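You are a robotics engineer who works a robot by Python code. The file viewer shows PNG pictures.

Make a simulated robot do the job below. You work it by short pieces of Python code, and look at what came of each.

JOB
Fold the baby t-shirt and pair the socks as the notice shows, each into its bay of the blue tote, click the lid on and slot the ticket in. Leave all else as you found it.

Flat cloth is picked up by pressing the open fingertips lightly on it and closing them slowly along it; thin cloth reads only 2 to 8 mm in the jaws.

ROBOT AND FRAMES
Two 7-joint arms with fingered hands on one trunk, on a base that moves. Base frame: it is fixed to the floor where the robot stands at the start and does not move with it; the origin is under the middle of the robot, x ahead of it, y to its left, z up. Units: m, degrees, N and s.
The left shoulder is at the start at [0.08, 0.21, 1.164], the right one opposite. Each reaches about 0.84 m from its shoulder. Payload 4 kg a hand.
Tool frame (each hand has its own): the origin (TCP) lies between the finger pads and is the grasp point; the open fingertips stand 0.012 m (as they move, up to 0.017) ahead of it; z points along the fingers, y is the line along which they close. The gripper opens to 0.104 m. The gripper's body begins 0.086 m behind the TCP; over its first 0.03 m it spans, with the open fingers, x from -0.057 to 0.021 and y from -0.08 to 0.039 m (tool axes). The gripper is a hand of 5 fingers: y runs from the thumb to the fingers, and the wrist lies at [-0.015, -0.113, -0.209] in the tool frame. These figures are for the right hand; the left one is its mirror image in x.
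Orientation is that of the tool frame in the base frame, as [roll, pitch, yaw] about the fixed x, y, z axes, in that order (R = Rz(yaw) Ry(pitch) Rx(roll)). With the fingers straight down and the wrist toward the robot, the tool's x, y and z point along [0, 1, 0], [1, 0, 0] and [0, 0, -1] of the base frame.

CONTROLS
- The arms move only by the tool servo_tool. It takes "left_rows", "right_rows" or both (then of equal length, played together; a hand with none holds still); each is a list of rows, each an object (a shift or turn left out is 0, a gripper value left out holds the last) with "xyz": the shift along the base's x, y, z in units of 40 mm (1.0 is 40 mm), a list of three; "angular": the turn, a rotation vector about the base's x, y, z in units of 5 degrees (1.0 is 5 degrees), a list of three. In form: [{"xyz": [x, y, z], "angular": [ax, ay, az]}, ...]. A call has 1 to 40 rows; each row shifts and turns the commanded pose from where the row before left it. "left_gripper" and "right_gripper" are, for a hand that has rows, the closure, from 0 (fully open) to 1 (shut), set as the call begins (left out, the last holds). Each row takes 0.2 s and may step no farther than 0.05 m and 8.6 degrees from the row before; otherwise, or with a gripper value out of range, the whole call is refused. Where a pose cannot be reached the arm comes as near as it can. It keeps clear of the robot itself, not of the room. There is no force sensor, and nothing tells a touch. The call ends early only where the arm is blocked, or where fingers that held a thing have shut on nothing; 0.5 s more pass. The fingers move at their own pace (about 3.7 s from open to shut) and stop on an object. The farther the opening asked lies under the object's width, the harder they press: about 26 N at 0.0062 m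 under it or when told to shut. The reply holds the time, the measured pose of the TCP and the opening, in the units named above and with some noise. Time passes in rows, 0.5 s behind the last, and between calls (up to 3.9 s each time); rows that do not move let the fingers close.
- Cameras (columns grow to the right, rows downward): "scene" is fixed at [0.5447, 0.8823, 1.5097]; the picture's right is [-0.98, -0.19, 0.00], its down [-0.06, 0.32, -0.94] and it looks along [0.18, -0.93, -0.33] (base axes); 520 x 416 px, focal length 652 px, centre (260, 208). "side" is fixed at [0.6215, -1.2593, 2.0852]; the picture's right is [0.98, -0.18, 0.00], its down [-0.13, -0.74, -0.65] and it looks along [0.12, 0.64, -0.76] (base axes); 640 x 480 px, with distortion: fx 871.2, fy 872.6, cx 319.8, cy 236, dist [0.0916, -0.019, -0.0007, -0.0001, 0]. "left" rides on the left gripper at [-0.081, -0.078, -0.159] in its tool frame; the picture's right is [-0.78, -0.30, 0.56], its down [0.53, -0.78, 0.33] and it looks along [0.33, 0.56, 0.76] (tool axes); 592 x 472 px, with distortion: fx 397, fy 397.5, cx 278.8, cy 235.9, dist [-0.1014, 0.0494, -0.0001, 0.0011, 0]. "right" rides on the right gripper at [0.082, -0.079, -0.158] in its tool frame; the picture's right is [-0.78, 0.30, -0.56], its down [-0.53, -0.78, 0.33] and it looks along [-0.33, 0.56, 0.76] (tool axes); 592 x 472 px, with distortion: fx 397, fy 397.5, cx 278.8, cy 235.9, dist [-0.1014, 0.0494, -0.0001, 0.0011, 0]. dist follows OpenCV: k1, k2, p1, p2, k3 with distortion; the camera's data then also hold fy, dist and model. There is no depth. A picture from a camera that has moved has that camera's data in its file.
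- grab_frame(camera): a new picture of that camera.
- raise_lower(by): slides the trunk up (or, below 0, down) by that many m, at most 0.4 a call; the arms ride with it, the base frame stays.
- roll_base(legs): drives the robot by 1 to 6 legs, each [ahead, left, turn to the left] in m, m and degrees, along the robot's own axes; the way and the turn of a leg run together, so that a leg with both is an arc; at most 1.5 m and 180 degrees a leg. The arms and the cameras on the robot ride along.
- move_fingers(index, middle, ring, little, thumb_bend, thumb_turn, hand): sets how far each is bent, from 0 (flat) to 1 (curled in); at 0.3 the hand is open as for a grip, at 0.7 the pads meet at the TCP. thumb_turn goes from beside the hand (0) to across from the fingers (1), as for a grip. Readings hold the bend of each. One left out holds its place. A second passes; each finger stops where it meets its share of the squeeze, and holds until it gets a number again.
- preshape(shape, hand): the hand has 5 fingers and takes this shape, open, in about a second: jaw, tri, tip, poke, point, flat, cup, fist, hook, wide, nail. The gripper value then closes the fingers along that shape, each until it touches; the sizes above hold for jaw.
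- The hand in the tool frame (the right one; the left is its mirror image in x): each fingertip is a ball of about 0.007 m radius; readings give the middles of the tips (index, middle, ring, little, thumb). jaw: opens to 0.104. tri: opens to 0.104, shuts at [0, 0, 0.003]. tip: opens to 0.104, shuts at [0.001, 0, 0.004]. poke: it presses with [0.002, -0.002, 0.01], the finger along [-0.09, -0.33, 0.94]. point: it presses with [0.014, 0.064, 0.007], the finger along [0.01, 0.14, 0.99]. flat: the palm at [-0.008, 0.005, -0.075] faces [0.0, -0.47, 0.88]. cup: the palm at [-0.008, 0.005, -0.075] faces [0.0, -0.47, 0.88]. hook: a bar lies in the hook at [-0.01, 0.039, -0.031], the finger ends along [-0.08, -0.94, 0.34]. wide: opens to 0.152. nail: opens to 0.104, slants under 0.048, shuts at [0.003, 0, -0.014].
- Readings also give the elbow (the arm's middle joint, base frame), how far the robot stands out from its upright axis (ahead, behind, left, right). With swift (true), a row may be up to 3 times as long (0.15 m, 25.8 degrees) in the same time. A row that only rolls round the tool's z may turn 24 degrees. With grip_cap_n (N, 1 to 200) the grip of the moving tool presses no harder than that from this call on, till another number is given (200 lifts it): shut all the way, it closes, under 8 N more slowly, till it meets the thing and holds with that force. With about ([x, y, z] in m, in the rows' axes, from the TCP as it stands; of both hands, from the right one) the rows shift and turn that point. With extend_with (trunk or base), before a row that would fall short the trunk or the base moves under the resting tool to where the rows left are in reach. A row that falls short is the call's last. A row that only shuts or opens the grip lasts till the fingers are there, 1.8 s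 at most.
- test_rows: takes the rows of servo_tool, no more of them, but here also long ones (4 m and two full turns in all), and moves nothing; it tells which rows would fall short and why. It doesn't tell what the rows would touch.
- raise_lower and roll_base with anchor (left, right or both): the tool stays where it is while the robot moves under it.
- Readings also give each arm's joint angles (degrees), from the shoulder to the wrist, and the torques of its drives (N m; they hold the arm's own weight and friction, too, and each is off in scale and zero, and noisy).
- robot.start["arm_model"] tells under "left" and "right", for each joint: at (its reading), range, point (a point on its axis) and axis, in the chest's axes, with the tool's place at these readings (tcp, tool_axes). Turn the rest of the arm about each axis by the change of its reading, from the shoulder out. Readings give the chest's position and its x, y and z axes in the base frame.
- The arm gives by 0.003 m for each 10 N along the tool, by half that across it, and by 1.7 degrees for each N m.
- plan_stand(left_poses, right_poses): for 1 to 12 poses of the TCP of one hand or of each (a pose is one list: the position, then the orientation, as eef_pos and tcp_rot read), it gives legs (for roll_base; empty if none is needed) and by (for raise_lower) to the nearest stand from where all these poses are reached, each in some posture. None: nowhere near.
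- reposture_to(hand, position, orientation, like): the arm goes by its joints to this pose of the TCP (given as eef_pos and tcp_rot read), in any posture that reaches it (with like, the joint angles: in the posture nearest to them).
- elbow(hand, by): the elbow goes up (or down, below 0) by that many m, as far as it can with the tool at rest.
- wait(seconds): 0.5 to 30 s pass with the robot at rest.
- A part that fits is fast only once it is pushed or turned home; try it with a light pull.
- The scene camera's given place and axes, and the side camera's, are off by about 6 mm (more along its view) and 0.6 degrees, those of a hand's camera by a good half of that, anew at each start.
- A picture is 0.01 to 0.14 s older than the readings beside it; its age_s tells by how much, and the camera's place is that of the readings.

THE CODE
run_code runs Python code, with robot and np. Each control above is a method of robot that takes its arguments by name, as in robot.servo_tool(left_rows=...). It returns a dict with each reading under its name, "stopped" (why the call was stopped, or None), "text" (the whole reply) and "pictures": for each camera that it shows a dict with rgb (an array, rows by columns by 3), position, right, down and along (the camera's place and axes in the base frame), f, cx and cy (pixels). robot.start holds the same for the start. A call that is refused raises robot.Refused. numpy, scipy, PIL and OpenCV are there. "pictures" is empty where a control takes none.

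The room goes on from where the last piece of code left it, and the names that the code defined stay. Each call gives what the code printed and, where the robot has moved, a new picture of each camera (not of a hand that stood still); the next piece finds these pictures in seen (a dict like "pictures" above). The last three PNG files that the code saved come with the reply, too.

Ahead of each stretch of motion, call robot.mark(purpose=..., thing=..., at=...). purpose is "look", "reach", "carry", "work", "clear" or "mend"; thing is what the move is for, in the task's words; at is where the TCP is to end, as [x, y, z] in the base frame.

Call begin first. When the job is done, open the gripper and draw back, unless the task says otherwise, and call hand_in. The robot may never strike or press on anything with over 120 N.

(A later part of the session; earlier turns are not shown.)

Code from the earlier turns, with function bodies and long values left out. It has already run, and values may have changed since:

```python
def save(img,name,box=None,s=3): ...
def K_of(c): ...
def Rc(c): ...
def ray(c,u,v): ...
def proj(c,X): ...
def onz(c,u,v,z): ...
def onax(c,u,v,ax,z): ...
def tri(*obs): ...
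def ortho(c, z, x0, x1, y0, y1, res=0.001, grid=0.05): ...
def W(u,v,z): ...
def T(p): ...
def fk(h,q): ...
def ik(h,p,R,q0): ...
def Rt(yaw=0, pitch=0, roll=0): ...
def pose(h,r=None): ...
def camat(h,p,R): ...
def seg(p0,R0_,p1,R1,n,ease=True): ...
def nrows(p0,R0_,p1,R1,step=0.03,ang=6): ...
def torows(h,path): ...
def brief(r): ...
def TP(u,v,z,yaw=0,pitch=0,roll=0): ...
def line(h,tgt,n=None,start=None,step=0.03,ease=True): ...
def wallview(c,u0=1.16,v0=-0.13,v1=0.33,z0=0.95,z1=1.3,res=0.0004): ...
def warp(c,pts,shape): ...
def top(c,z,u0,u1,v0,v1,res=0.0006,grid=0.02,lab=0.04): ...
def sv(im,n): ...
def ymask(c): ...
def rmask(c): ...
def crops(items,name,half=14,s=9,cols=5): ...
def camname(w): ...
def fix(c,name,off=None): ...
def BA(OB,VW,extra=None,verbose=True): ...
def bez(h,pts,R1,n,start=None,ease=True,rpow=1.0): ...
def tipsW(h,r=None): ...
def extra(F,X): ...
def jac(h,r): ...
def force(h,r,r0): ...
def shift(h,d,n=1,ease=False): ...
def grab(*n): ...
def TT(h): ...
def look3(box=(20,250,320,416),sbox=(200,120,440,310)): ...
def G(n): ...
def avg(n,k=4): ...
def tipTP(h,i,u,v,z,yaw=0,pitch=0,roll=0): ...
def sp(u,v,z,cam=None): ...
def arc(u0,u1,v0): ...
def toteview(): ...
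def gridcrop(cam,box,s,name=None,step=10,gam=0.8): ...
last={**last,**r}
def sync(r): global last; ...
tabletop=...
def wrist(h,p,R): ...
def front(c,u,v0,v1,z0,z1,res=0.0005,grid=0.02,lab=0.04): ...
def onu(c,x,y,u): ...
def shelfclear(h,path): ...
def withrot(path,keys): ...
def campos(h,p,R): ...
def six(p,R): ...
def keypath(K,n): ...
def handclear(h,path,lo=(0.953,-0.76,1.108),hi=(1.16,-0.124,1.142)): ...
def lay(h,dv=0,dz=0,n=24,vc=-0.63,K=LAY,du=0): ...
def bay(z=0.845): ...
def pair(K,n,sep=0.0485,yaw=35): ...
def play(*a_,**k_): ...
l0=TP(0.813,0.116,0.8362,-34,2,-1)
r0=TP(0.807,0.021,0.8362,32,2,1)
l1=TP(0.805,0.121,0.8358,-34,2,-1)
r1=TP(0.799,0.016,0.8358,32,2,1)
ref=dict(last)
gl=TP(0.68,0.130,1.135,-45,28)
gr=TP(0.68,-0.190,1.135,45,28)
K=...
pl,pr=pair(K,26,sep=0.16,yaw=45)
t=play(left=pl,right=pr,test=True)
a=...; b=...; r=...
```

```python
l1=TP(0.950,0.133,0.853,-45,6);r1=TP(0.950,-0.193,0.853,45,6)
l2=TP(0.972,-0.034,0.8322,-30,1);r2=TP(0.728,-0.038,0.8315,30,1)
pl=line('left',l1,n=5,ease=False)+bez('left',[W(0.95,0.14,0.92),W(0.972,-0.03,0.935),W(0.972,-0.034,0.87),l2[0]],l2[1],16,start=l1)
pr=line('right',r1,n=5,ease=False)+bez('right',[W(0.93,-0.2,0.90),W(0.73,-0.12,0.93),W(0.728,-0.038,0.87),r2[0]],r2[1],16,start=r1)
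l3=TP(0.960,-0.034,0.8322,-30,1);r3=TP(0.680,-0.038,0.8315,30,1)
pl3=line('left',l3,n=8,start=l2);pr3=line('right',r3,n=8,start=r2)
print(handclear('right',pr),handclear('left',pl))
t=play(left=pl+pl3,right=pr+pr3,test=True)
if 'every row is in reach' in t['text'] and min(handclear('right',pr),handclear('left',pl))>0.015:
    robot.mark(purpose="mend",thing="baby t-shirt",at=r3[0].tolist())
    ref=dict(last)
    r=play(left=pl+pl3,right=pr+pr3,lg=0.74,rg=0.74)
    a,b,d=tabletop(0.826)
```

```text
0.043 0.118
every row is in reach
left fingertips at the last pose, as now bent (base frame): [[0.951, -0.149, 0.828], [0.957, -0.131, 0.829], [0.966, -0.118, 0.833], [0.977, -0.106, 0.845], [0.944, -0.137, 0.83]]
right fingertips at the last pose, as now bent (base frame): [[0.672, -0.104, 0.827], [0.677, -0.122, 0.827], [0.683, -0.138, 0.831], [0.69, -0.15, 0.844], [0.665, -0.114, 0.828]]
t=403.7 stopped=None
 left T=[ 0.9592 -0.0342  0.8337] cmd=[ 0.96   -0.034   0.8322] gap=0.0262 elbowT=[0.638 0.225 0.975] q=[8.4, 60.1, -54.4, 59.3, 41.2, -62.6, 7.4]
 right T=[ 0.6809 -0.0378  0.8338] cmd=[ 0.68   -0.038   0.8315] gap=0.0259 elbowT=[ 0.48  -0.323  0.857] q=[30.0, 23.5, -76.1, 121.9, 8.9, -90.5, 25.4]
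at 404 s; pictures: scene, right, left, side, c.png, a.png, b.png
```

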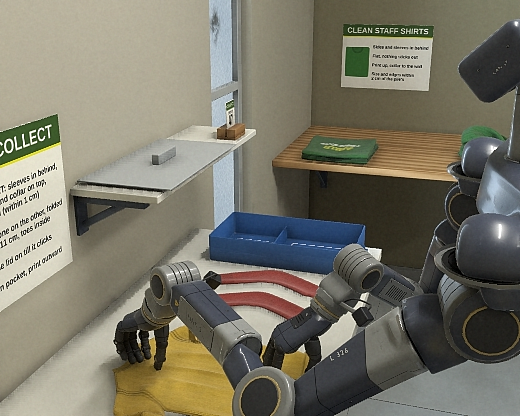

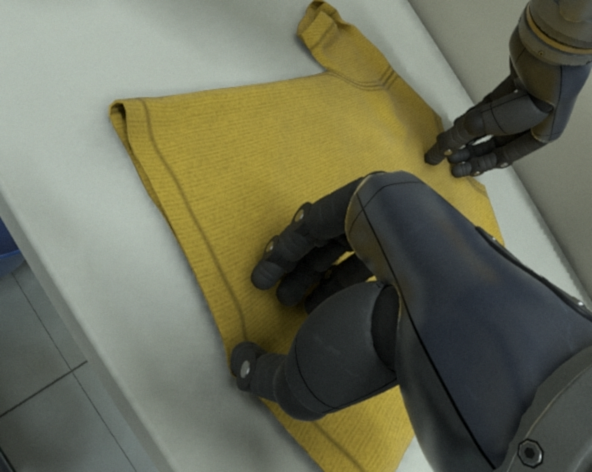

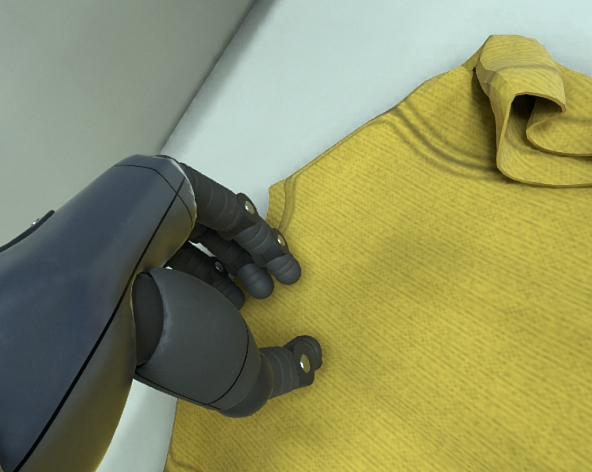

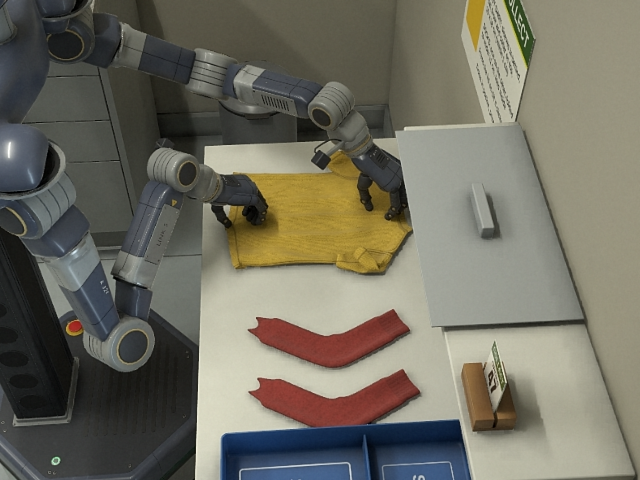

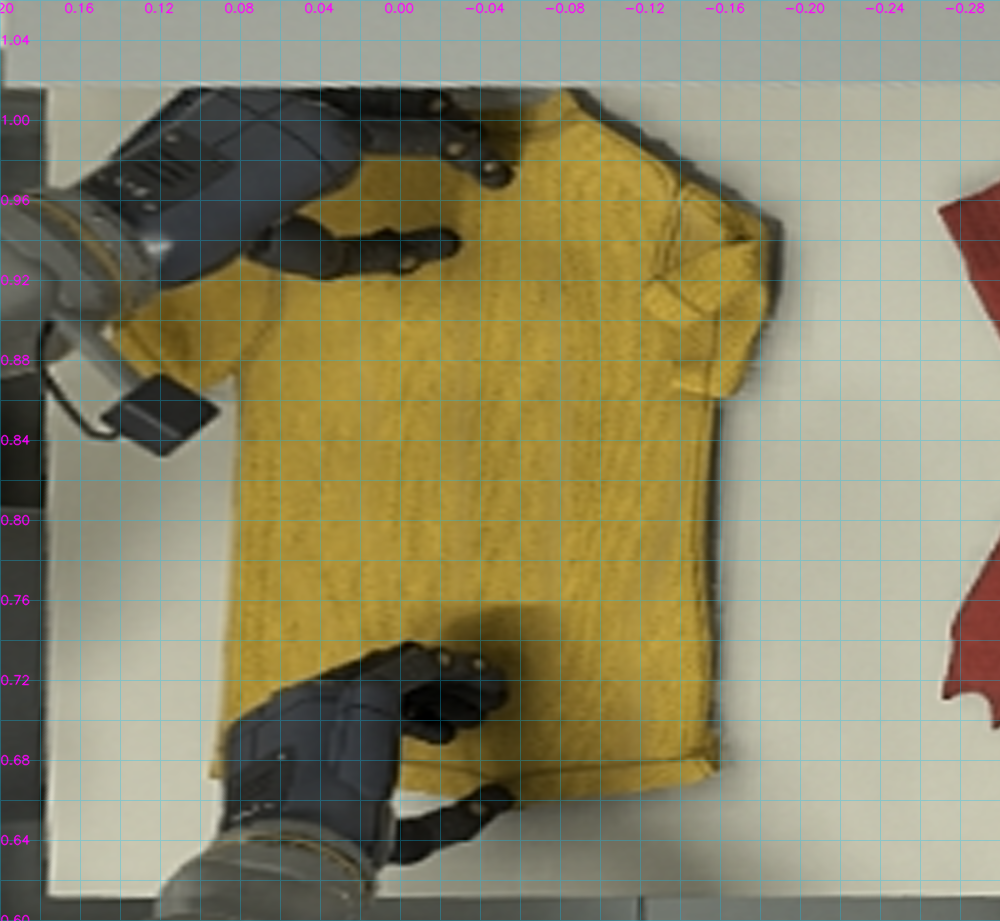

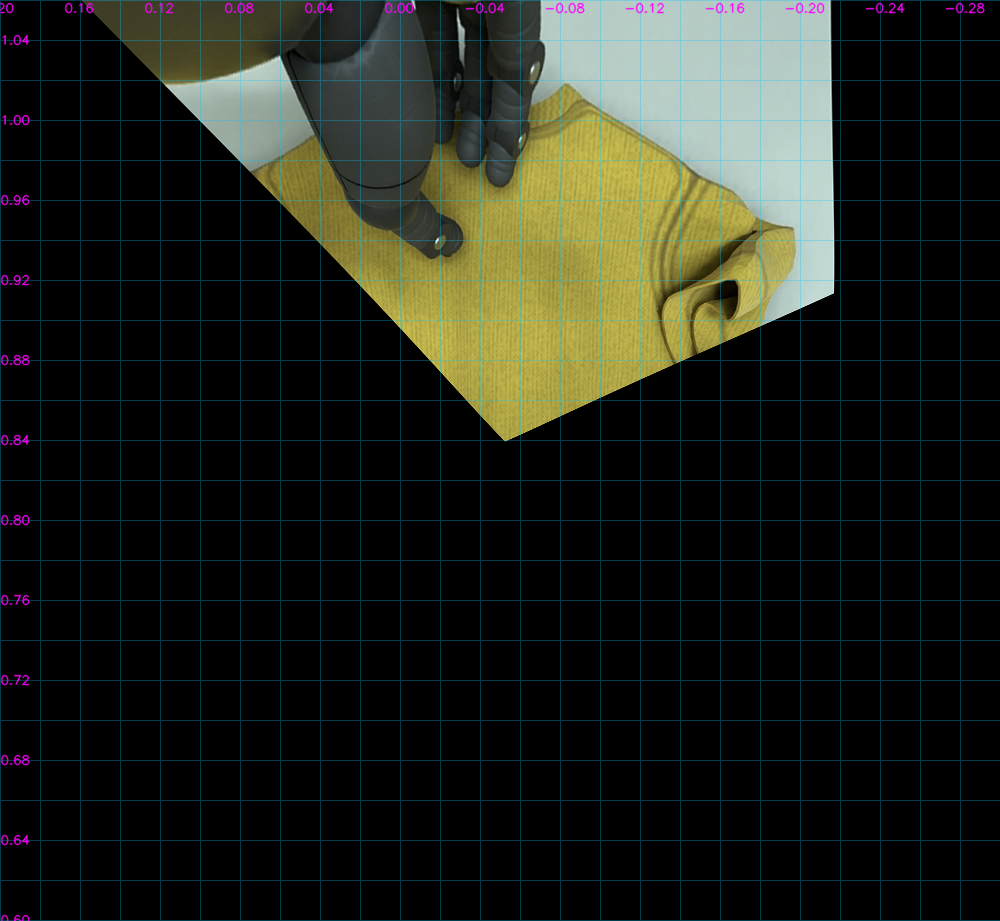

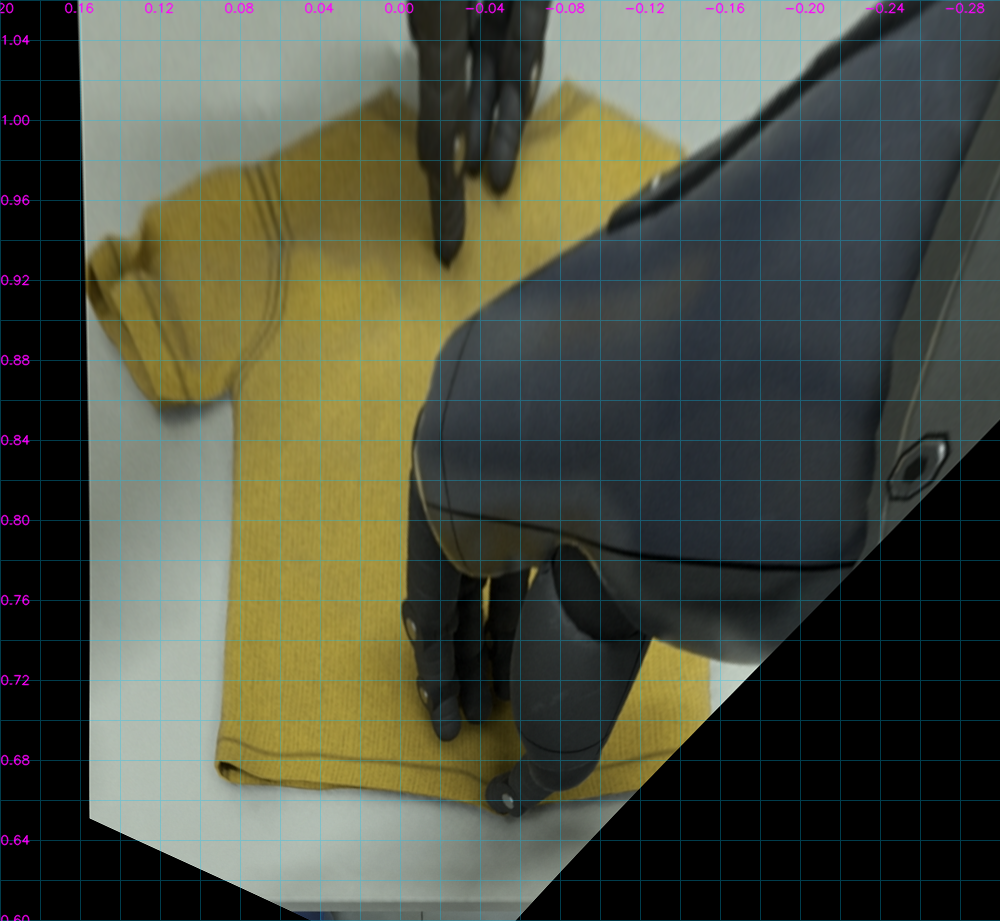

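```python
gl=TP(0.905,0.128,0.865,-90,1);gr=TP(0.692,0.080,0.862,90,1)
pl=shift('left',(0,0,0.02),2);pr=shift('right',(0,0,0.02),2)
pl+=bez('left',[W(0.955,-0.02,0.895),W(0.91,0.11,0.90),gl[0]],gl[1],14,start=pl[-1])
pr+=bez('right',[W(0.683,-0.03,0.88),W(0.69,0.07,0.885),gr[0]],gr[1],14,start=pr[-1])
t=play(left=pl,right=pr,test=True)
if 'every row is in reach' in t['text']:
    robot.mark(purpose="reach",thing="baby t-shirt",at=gl[0].tolist())
    r=play(left=pl[:2],right=pr[:2],quiet=True)
    r=play(left=pl[2:],right=pr[2:],lg=0.72,rg=0.76)
    a,b,d=tabletop(0.828)
    print(T(tipsW('left')).round(3),T(tipsW('right')).round(3))
```

```text
every row is in reach
left fingertips at the last pose, as now bent (base frame): [[0.905, 0.008, 0.862], [0.921, 0.005, 0.862], [0.938, 0.003, 0.866], [0.952, 0.0, 0.878], [0.915, 0.049, 0.862]]
right fingertips at the last pose, as now bent (base frame): [[0.693, 0.025, 0.859], [0.71, 0.022, 0.86], [0.727, 0.022, 0.863], [0.742, 0.022, 0.875], [0.694, -0.018, 0.859]]
t=408.7 stopped=None
 left T=[0.9045 0.1288 0.8655] cmd=[0.905 0.128 0.865] gap=0.0294 elbowT=[0.629 0.298 1.006] q=[24.7, 67.3, -47.2, 46.1, 81.3, -93.6, -77.5]
 right T=[0.6916 0.0803 0.8622] cmd=[0.692 0.08  0.862] gap=0.0251 elbowT=[ 0.61  -0.289  0.934] q=[6.0, 50.1, -60.4, 93.2, 61.4, -79.0, -21.9]
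[[0.899 0.106 0.862]
 [0.915 0.107 0.862]
 [0.932 0.108 0.866]
 [0.947 0.104 0.878]
 [0.906 0.152 0.862]] [[0.686 0.1   0.859]
 [0.703 0.1   0.859]
 [0.72  0.1   0.863]
 [0.734 0.102 0.875]
 [0.692 0.06  0.859]]
at 409 s; pictures: scene, right, left, side, c.png, a.png, b.png
```

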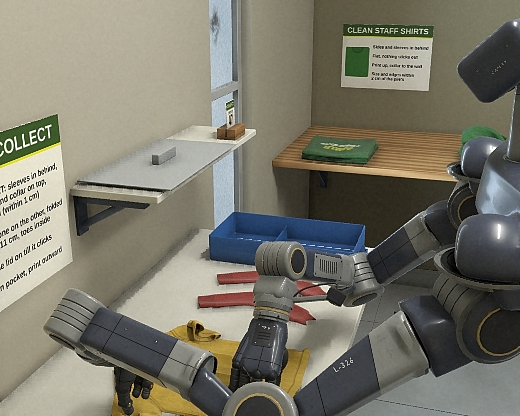

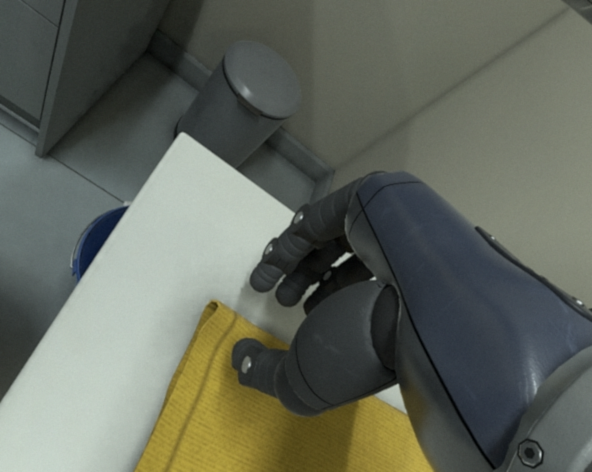

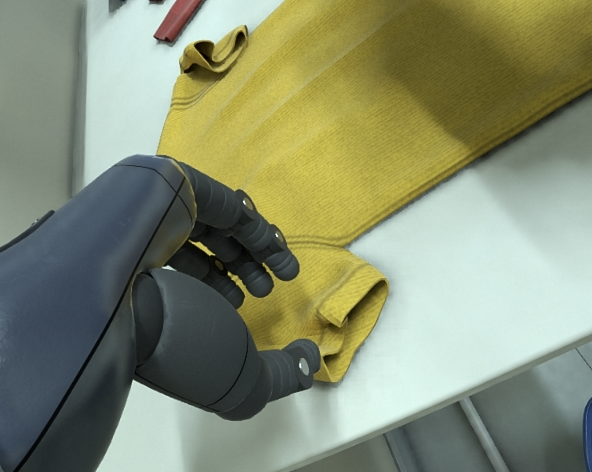

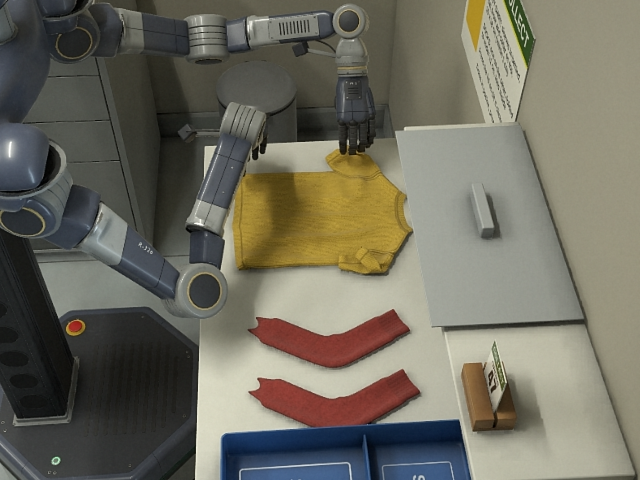

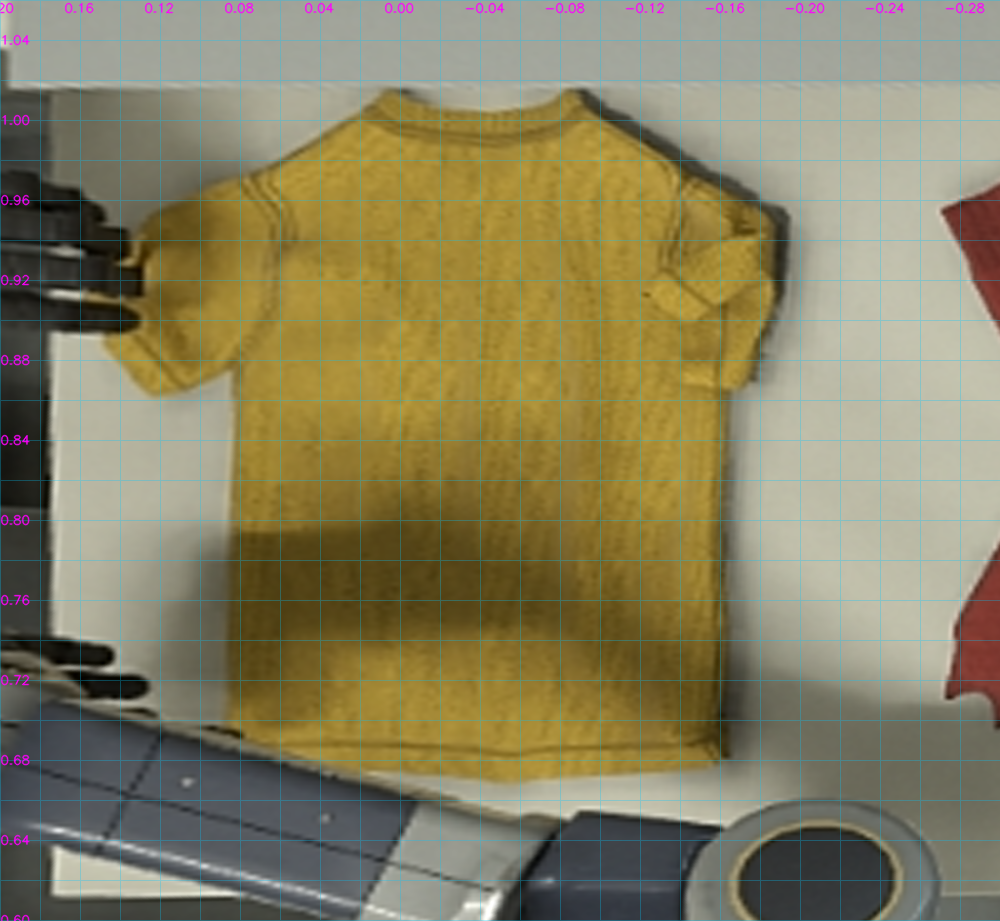

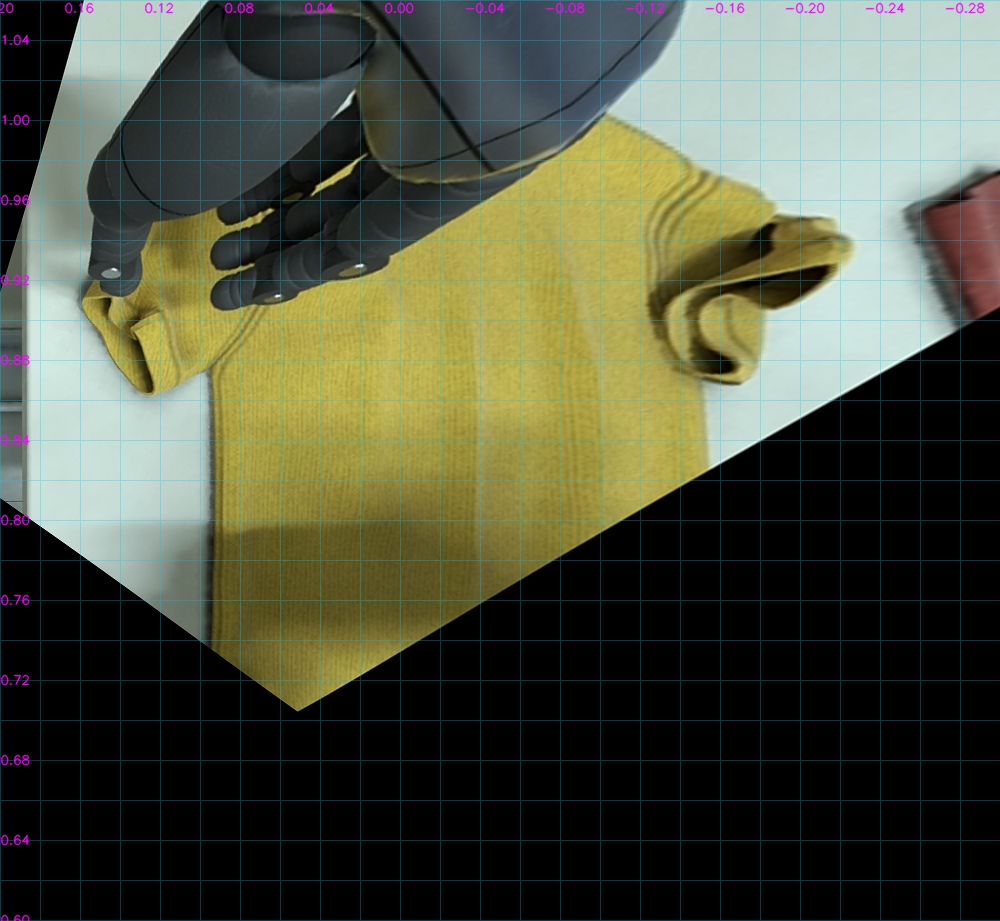

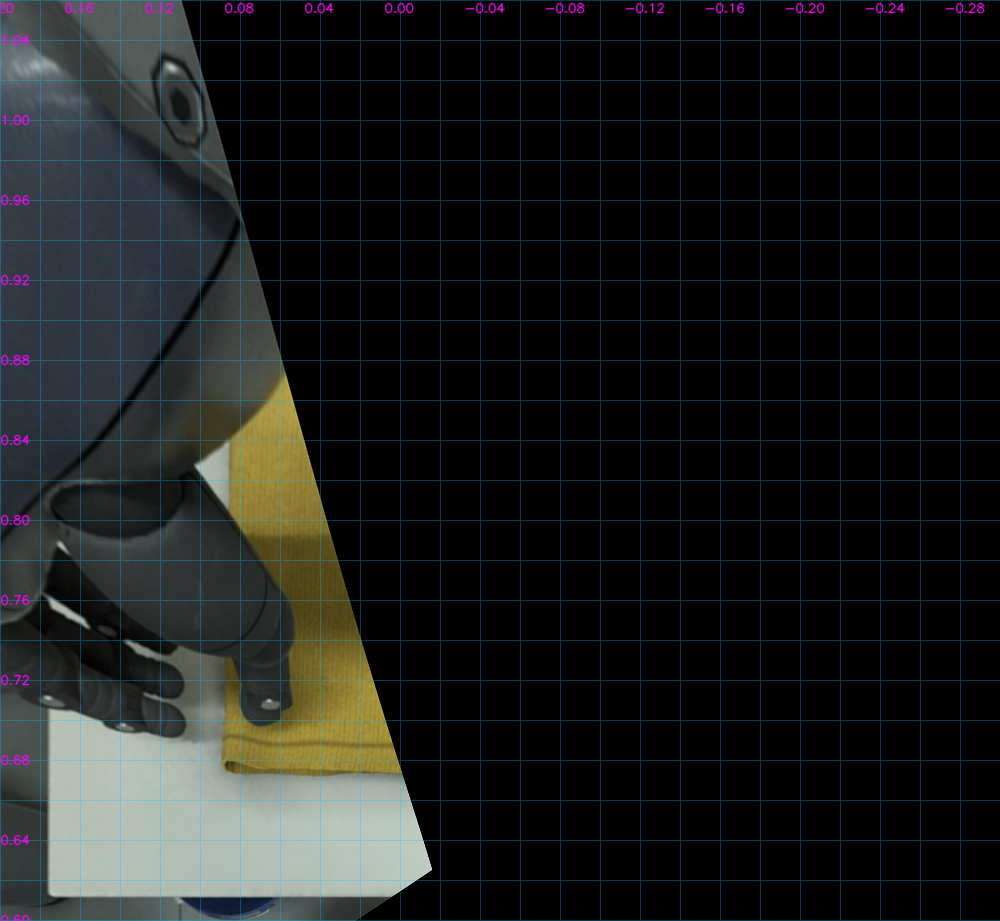

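```python
dl=line('left',TP(0.909,0.137,0.830,-90,1),n=6);dr=line('right',TP(0.695,0.077,0.830,90,1),n=6)
l0=TP(0.909,0.130,0.830,-90,1);r0=TP(0.695,0.071,0.830,90,1)
gl=TP(0.907,-0.034,0.854,-90,-22);gr=TP(0.693,0.000,0.851,90,30)
pl=bez('left',[W(0.909,0.118,0.882),W(0.908,0.045,0.933),W(0.907,-0.022,0.895),gl[0]],gl[1],18,start=l0)
pr=bez('right',[W(0.695,0.073,0.868),W(0.694,0.038,0.889),W(0.693,0.006,0.874),gr[0]],gr[1],18,start=r0)
print([round(float(np.hypot(*(T(p)[1:]-[0.029,0.826]))),3) for p,R in pl],[round(float(np.hypot(*(T(p)[1:]-[0.029,0.826]))),3) for p,R in pr],handclear('left',pl))
t=play(left=dl+[l0]+pl,right=dr+[r0]+pr,test=True)
if 'every row is in reach' in t['text']:
    robot.mark(purpose="reach",thing="baby t-shirt",at=l0[0].tolist())
    r=play(left=dl,right=dr)
    r=play(left=line('left',l0,n=3,ease=False)+[l0]*4,right=line('right',r0,n=3,ease=False)+[r0]*4,lg=1,rg=1)
    robot.mark(purpose="work",thing="baby t-shirt",at=gl[0].tolist())
    r=play(left=pl,right=pr)
    a,b,d=tabletop(0.83)
```

```text
[0.1, 0.098, 0.095, 0.092, 0.088, 0.084, 0.081, 0.078, 0.076, 0.074, 0.073, 0.072, 0.071, 0.071, 0.071, 0.07, 0.07, 0.069] [0.043, 0.044, 0.045, 0.046, 0.047, 0.048, 0.049, 0.049, 0.049, 0.048, 0.048, 0.047, 0.045, 0.044, 0.042, 0.041, 0.04, 0.038] 0.06
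every row is in reach
left fingertips at the last pose, as now bent (base frame): [[0.889, -0.152, 0.843], [0.906, -0.154, 0.843], [0.923, -0.157, 0.846], [0.936, -0.165, 0.857], [0.901, -0.111, 0.86]]
right fingertips at the last pose, as now bent (base frame): [[0.685, -0.057, 0.857], [0.702, -0.058, 0.858], [0.719, -0.062, 0.861], [0.733, -0.068, 0.873], [0.687, -0.092, 0.839]]
t=410.4 stopped=None
 left T=[0.9081 0.137  0.8328] cmd=[0.909 0.137 0.83 ] gap=0.03 elbowT=[0.627 0.295 0.997] q=[24.1, 65.5, -47.2, 41.5, 80.2, -91.3, -82.7]
 right T=[0.6948 0.0771 0.8328] cmd=[0.695 0.077 0.83 ] gap=0.0262 elbowT=[ 0.598 -0.295  0.923] q=[7.8, 47.1, -63.0, 91.3, 60.1, -75.6, -25.3]
t=412.3 stopped=None
 left T=[0.909  0.1304 0.8331] cmd=[0.909 0.13  0.83 ] gap=0.0 elbowT=[0.628 0.292 0.996] q=[23.5, 65.4, -47.2, 41.9, 80.0, -90.9, -81.8]
 right T=[0.6959 0.0708 0.8328] cmd=[0.695 0.071 0.83 ] gap=0.0 elbowT=[ 0.596 -0.299  0.921] q=[9.1, 46.7, -63.0, 92.1, 60.2, -76.1, -25.9]
t=416.4 stopped=None
 left T=[ 0.9062 -0.0339  0.8542] cmd=[ 0.907 -0.034  0.854] gap=0.0 elbowT=[0.678 0.171 1.053] q=[-3.5, 76.3, -59.0, 35.3, 69.2, -87.0, -56.4]
 right T=[ 0.6936 -0.0008  0.8515] cmd=[0.693 0.    0.851] gap=0.0 elbowT=[ 0.461 -0.327  0.853] q=[38.4, 22.5, -58.2, 99.7, 79.4, -76.6, -60.9]
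at 416 s; pictures: scene, right, left, side, c.png, a.png, b.png
```

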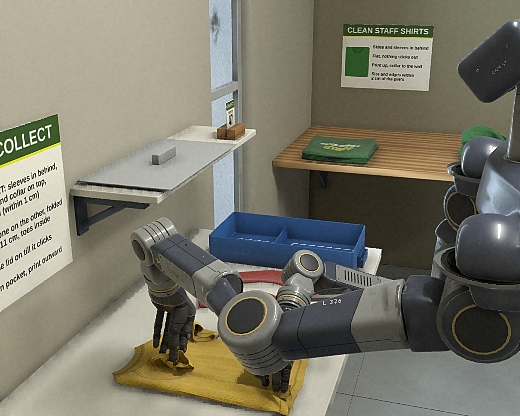

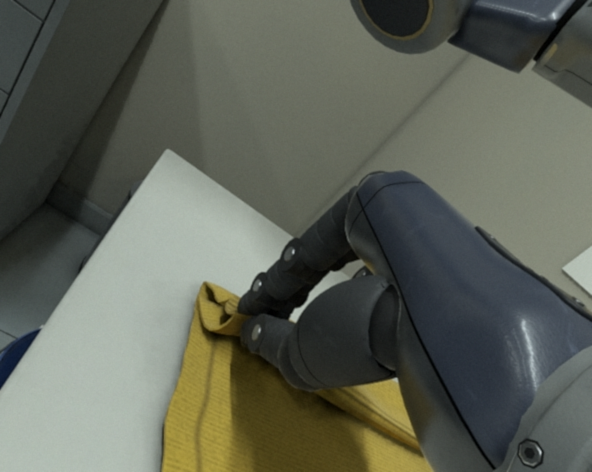

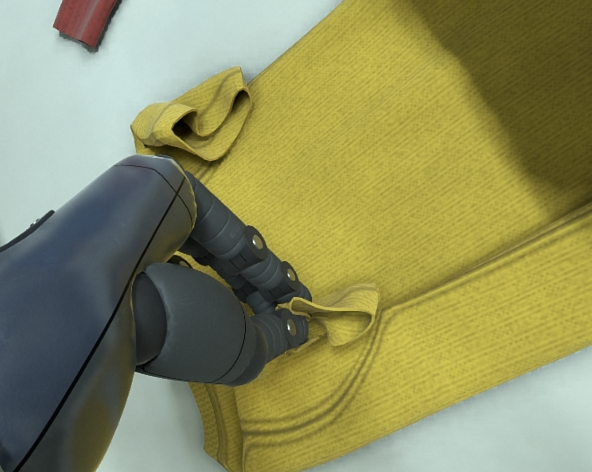

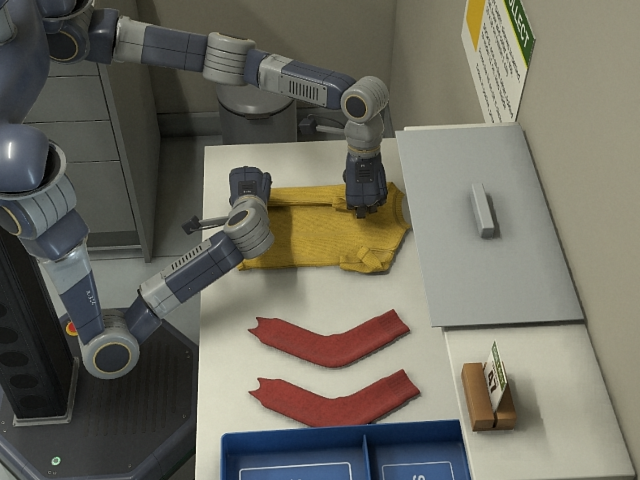

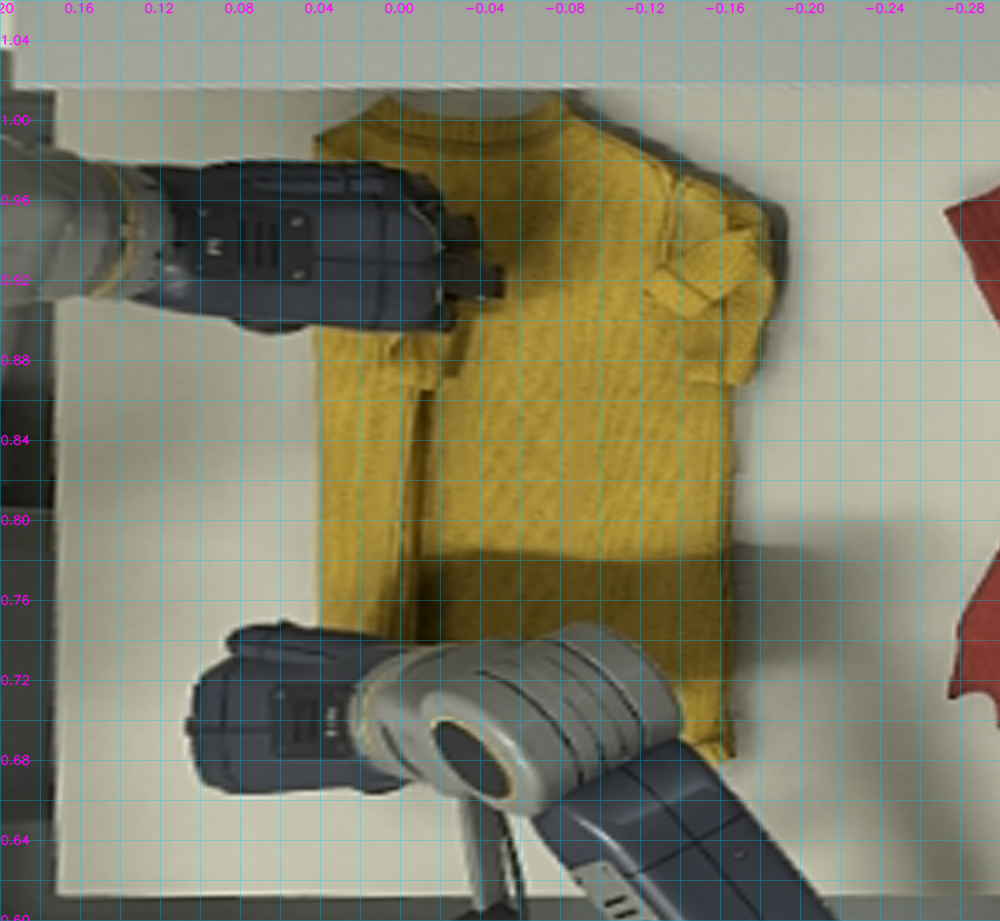

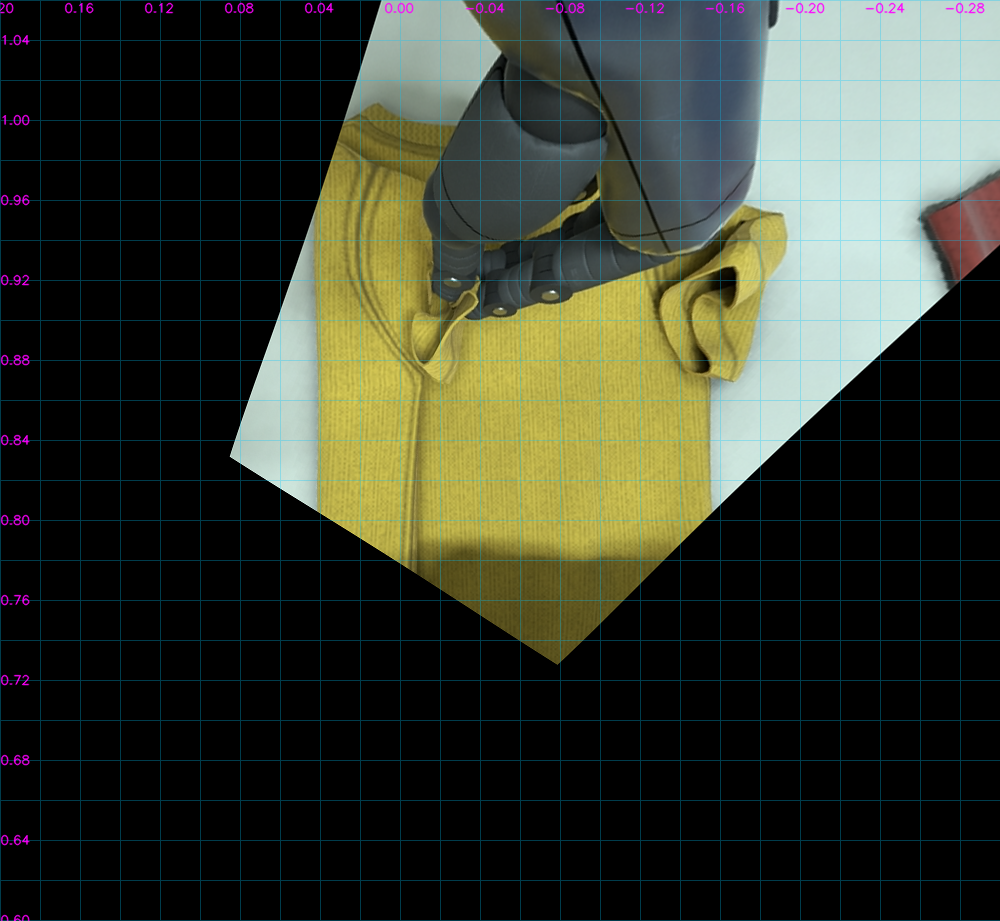

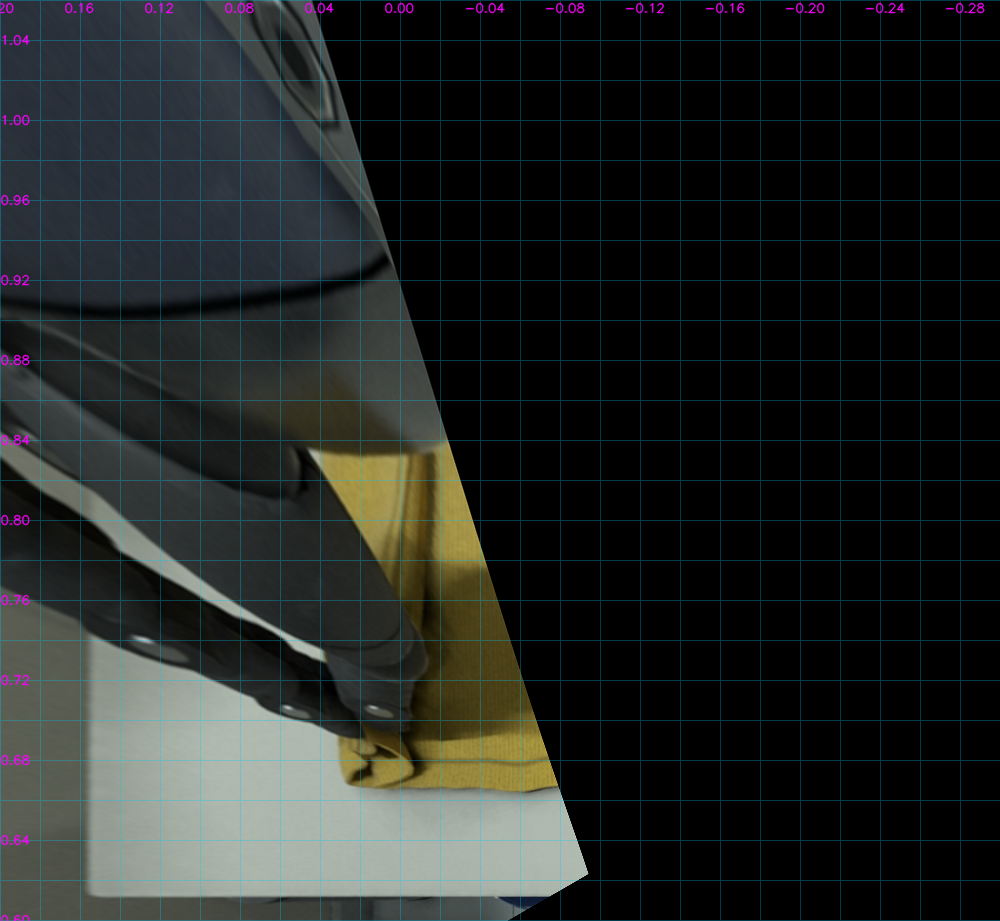

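```python
r1=TP(0.691,-0.005,0.847,90,30);r2=TP(0.691,-0.008,0.852,90,30);r3=TP(0.70,-0.06,0.895,85,18)
l1=TP(0.907,-0.042,0.850,-90,-20);l2=TP(0.907,-0.044,0.851,-90,-12);l3=TP(0.905,-0.098,0.851,-90,4)
pl=line('left',l1,n=3);pr=line('right',r1,n=3)
pl2=line('left',l2,n=4,start=l1,ease=False)+line('left',l3,n=8,start=l2)
pr2=line('right',r2,n=4,start=r1,ease=False)+bez('right',[W(0.692,-0.02,0.875),r3[0]],r3[1],8,start=r2)
print(handclear('left',pl+pl2))
t=play(left=pl+pl2,right=pr+pr2,test=True)
if 'every row is in reach' in t['text'] and handclear('left',pl+pl2)>0.01:
    robot.mark(purpose="work",thing="baby t-shirt",at=l3[0].tolist())
    r=play(left=pl,right=pr,quiet=True)
    r=play(left=pl2,right=pr2,lg=0.76,rg=0.74)
    a,b,d=tabletop(0.83)
```

```text
0.06
every row is in reach
left fingertips at the last pose, as now bent (base frame): [[0.882, -0.2, 0.848], [0.897, -0.202, 0.848], [0.916, -0.2, 0.851], [0.93, -0.203, 0.864], [0.89, -0.189, 0.848]]
right fingertips at the last pose, as now bent (base frame): [[0.683, -0.132, 0.892], [0.697, -0.135, 0.892], [0.717, -0.143, 0.895], [0.731, -0.147, 0.907], [0.688, -0.143, 0.89]]
t=421.1 stopped=None
 left T=[ 0.9045 -0.098   0.8514] cmd=[ 0.905 -0.098  0.851] gap=0.0251 elbowT=[0.662 0.182 1.008] q=[-0.9, 67.8, -46.6, 39.0, 78.9, -76.8, -64.2]
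 right T=[ 0.7006 -0.0589  0.8953] cmd=[ 0.7   -0.06   0.895] gap=0.0265 elbowT=[ 0.497 -0.36   0.877] q=[40.1, 33.3, -54.9, 108.5, 75.5, -86.3, -42.9]
at 421 s; pictures: scene, right, left, side, c.png, a.png, b.png
```

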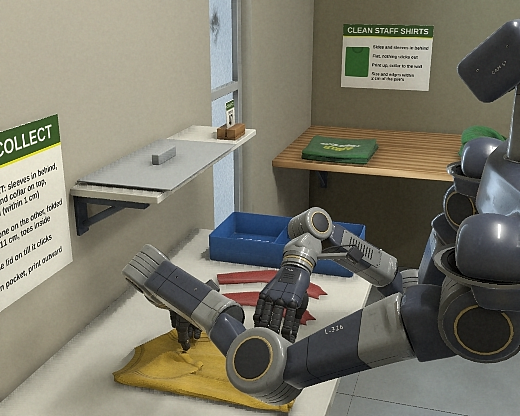

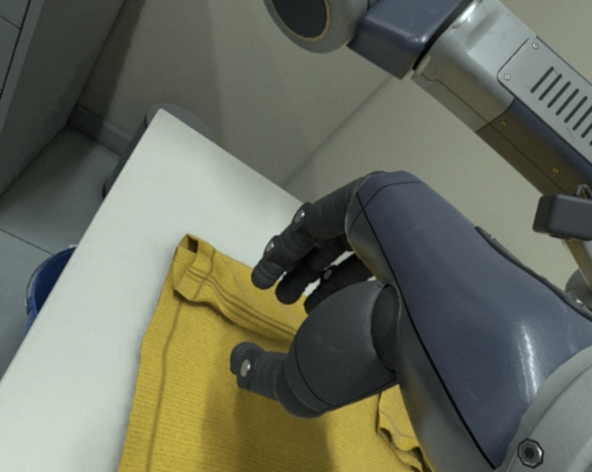

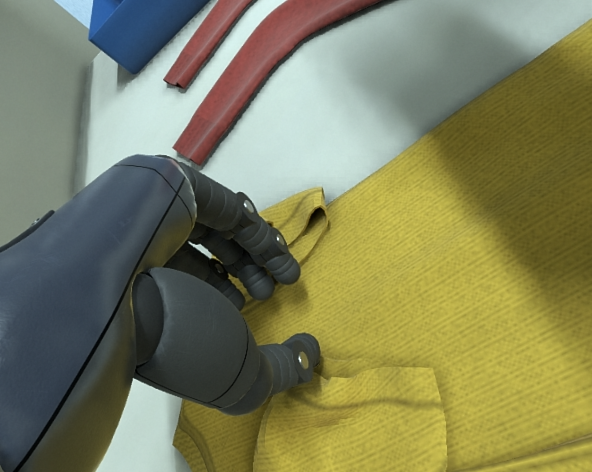

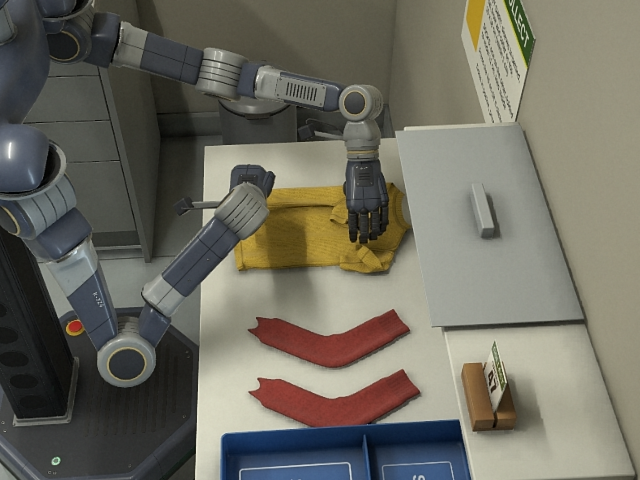

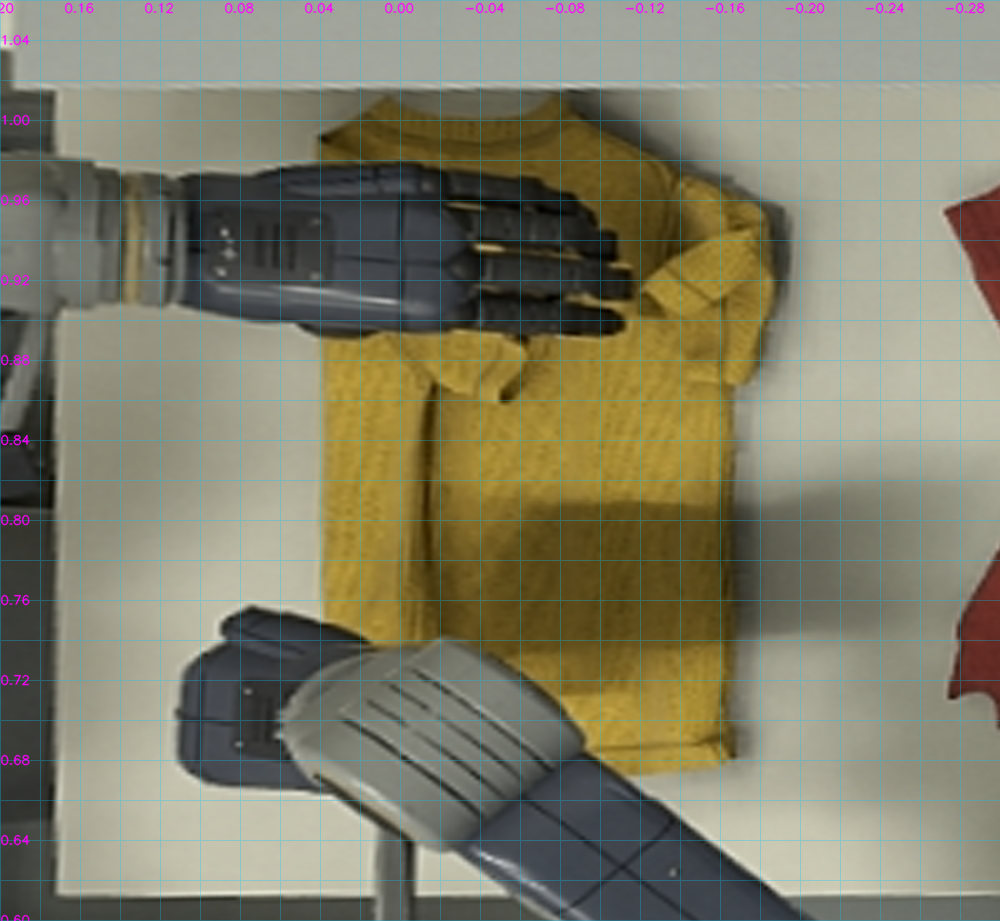

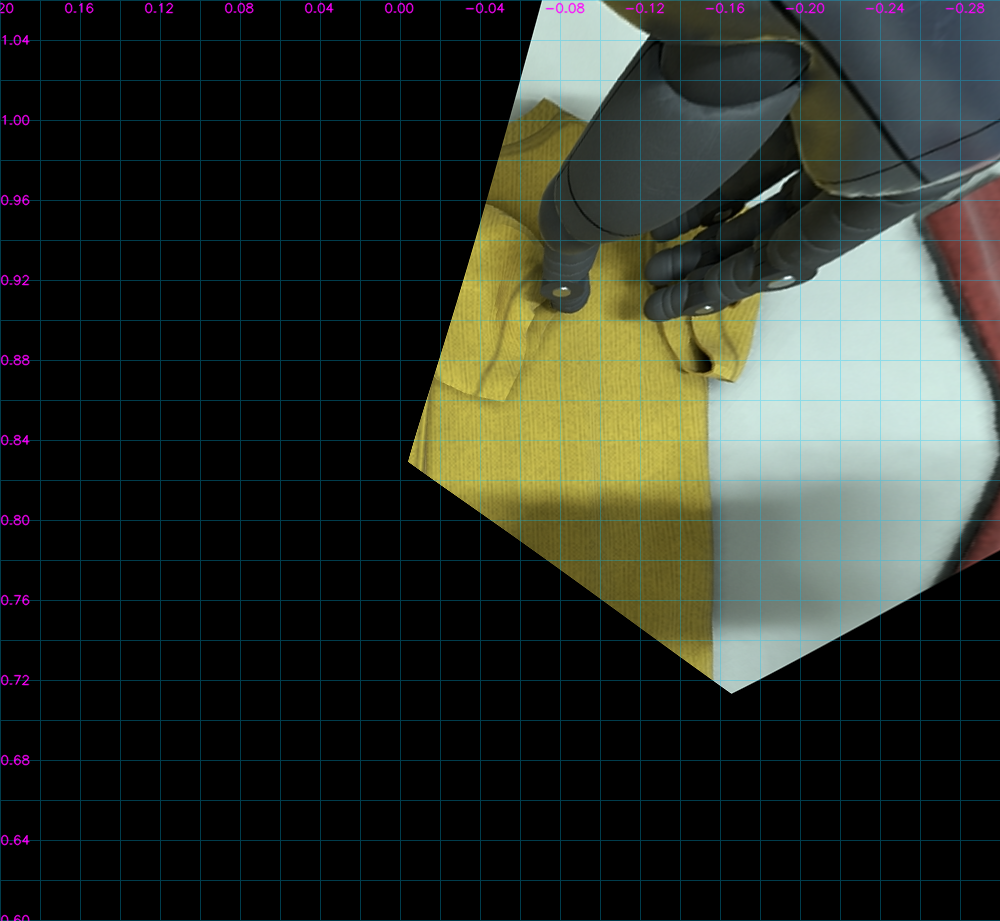

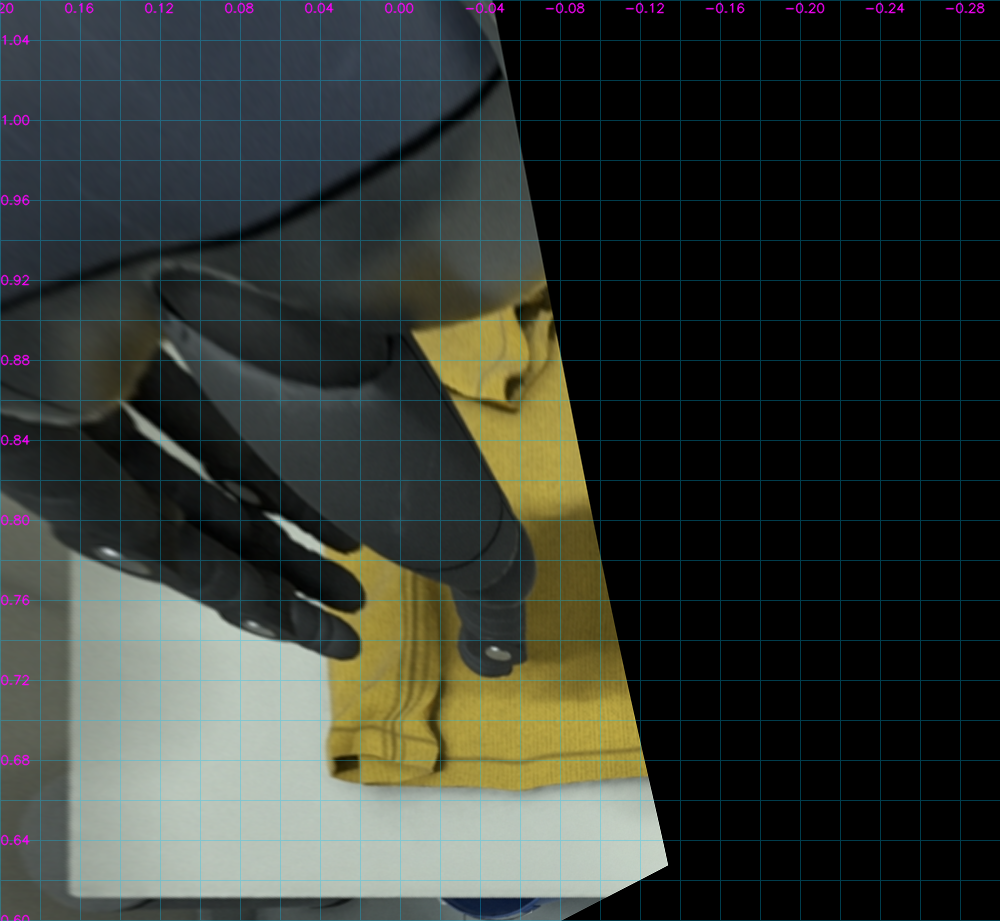

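```python
gr=TP(0.908,-0.158,0.885,62,1,-4);gl=TP(0.697,-0.150,0.860,-90,1)
pr=bez('right',[W(0.71,-0.20,0.905),W(0.80,-0.26,0.91),W(0.895,-0.19,0.90),gr[0]],gr[1],18)
pl=bez('left',[W(0.905,-0.095,0.90),W(0.885,0.0,0.915),W(0.71,-0.01,0.905),W(0.697,-0.135,0.885),gl[0]],gl[1],18)
print(handclear('right',pr),handclear('left',pl),[(T(x[0])-T(y[0])).round(2).tolist()[:2] for x,y in zip(pl,pr)][4:14])
t=play(left=pl,right=pr,test=True)
if 'every row is in reach' in t['text'] and handclear('right',pr)>0.01:
    robot.mark(purpose="reach",thing="baby t-shirt",at=gr[0].tolist())
    r=play(left=pl,right=pr,lg=0.76,rg=0.66)
    a,b=avg('left',2),avg('right',4);c=avg('scene',5)
    sv(top(b,0.84,0.82,1.03,-0.23,0.06,res=0.0003),'a.png');save(c['rgb'],'b.png',(150,300,250,370),12);save(b['rgb'],'c.png',(80,180,380,420),4)
```

```text
0.038 0.081 [[0.15, 0.09], [0.12, 0.12], [0.09, 0.14], [0.04, 0.16], [-0.0, 0.16], [-0.05, 0.16], [-0.09, 0.14], [-0.13, 0.12], [-0.16, 0.09], [-0.18, 0.07]]
every row is in reach
left fingertips at the last pose, as now bent (base frame): [[0.667, -0.245, 0.857], [0.684, -0.247, 0.857], [0.701, -0.249, 0.861], [0.715, -0.252, 0.873], [0.678, -0.206, 0.857]]
right fingertips at the last pose, as now bent (base frame): [[0.893, -0.236, 0.881], [0.907, -0.246, 0.882], [0.92, -0.255, 0.887], [0.933, -0.262, 0.9], [0.873, -0.275, 0.881]]
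t=425.0 stopped=None
 left T=[ 0.6962 -0.1495  0.8605] cmd=[ 0.697 -0.15   0.86 ] gap=0.0251 elbowT=[0.611 0.219 0.935] q=[7.4, 50.5, -60.9, 92.7, 63.0, -79.0, -23.2]
 right T=[ 0.9087 -0.1574  0.8848] cmd=[ 0.908 -0.158  0.885] gap=0.0335 elbowT=[ 0.604 -0.381  0.97 ] q=[28.1, 59.5, -49.6, 71.6, 65.6, -79.1, -38.8]
at 425 s; pictures: scene, right, left, side, a.png, b.png, c.png
```

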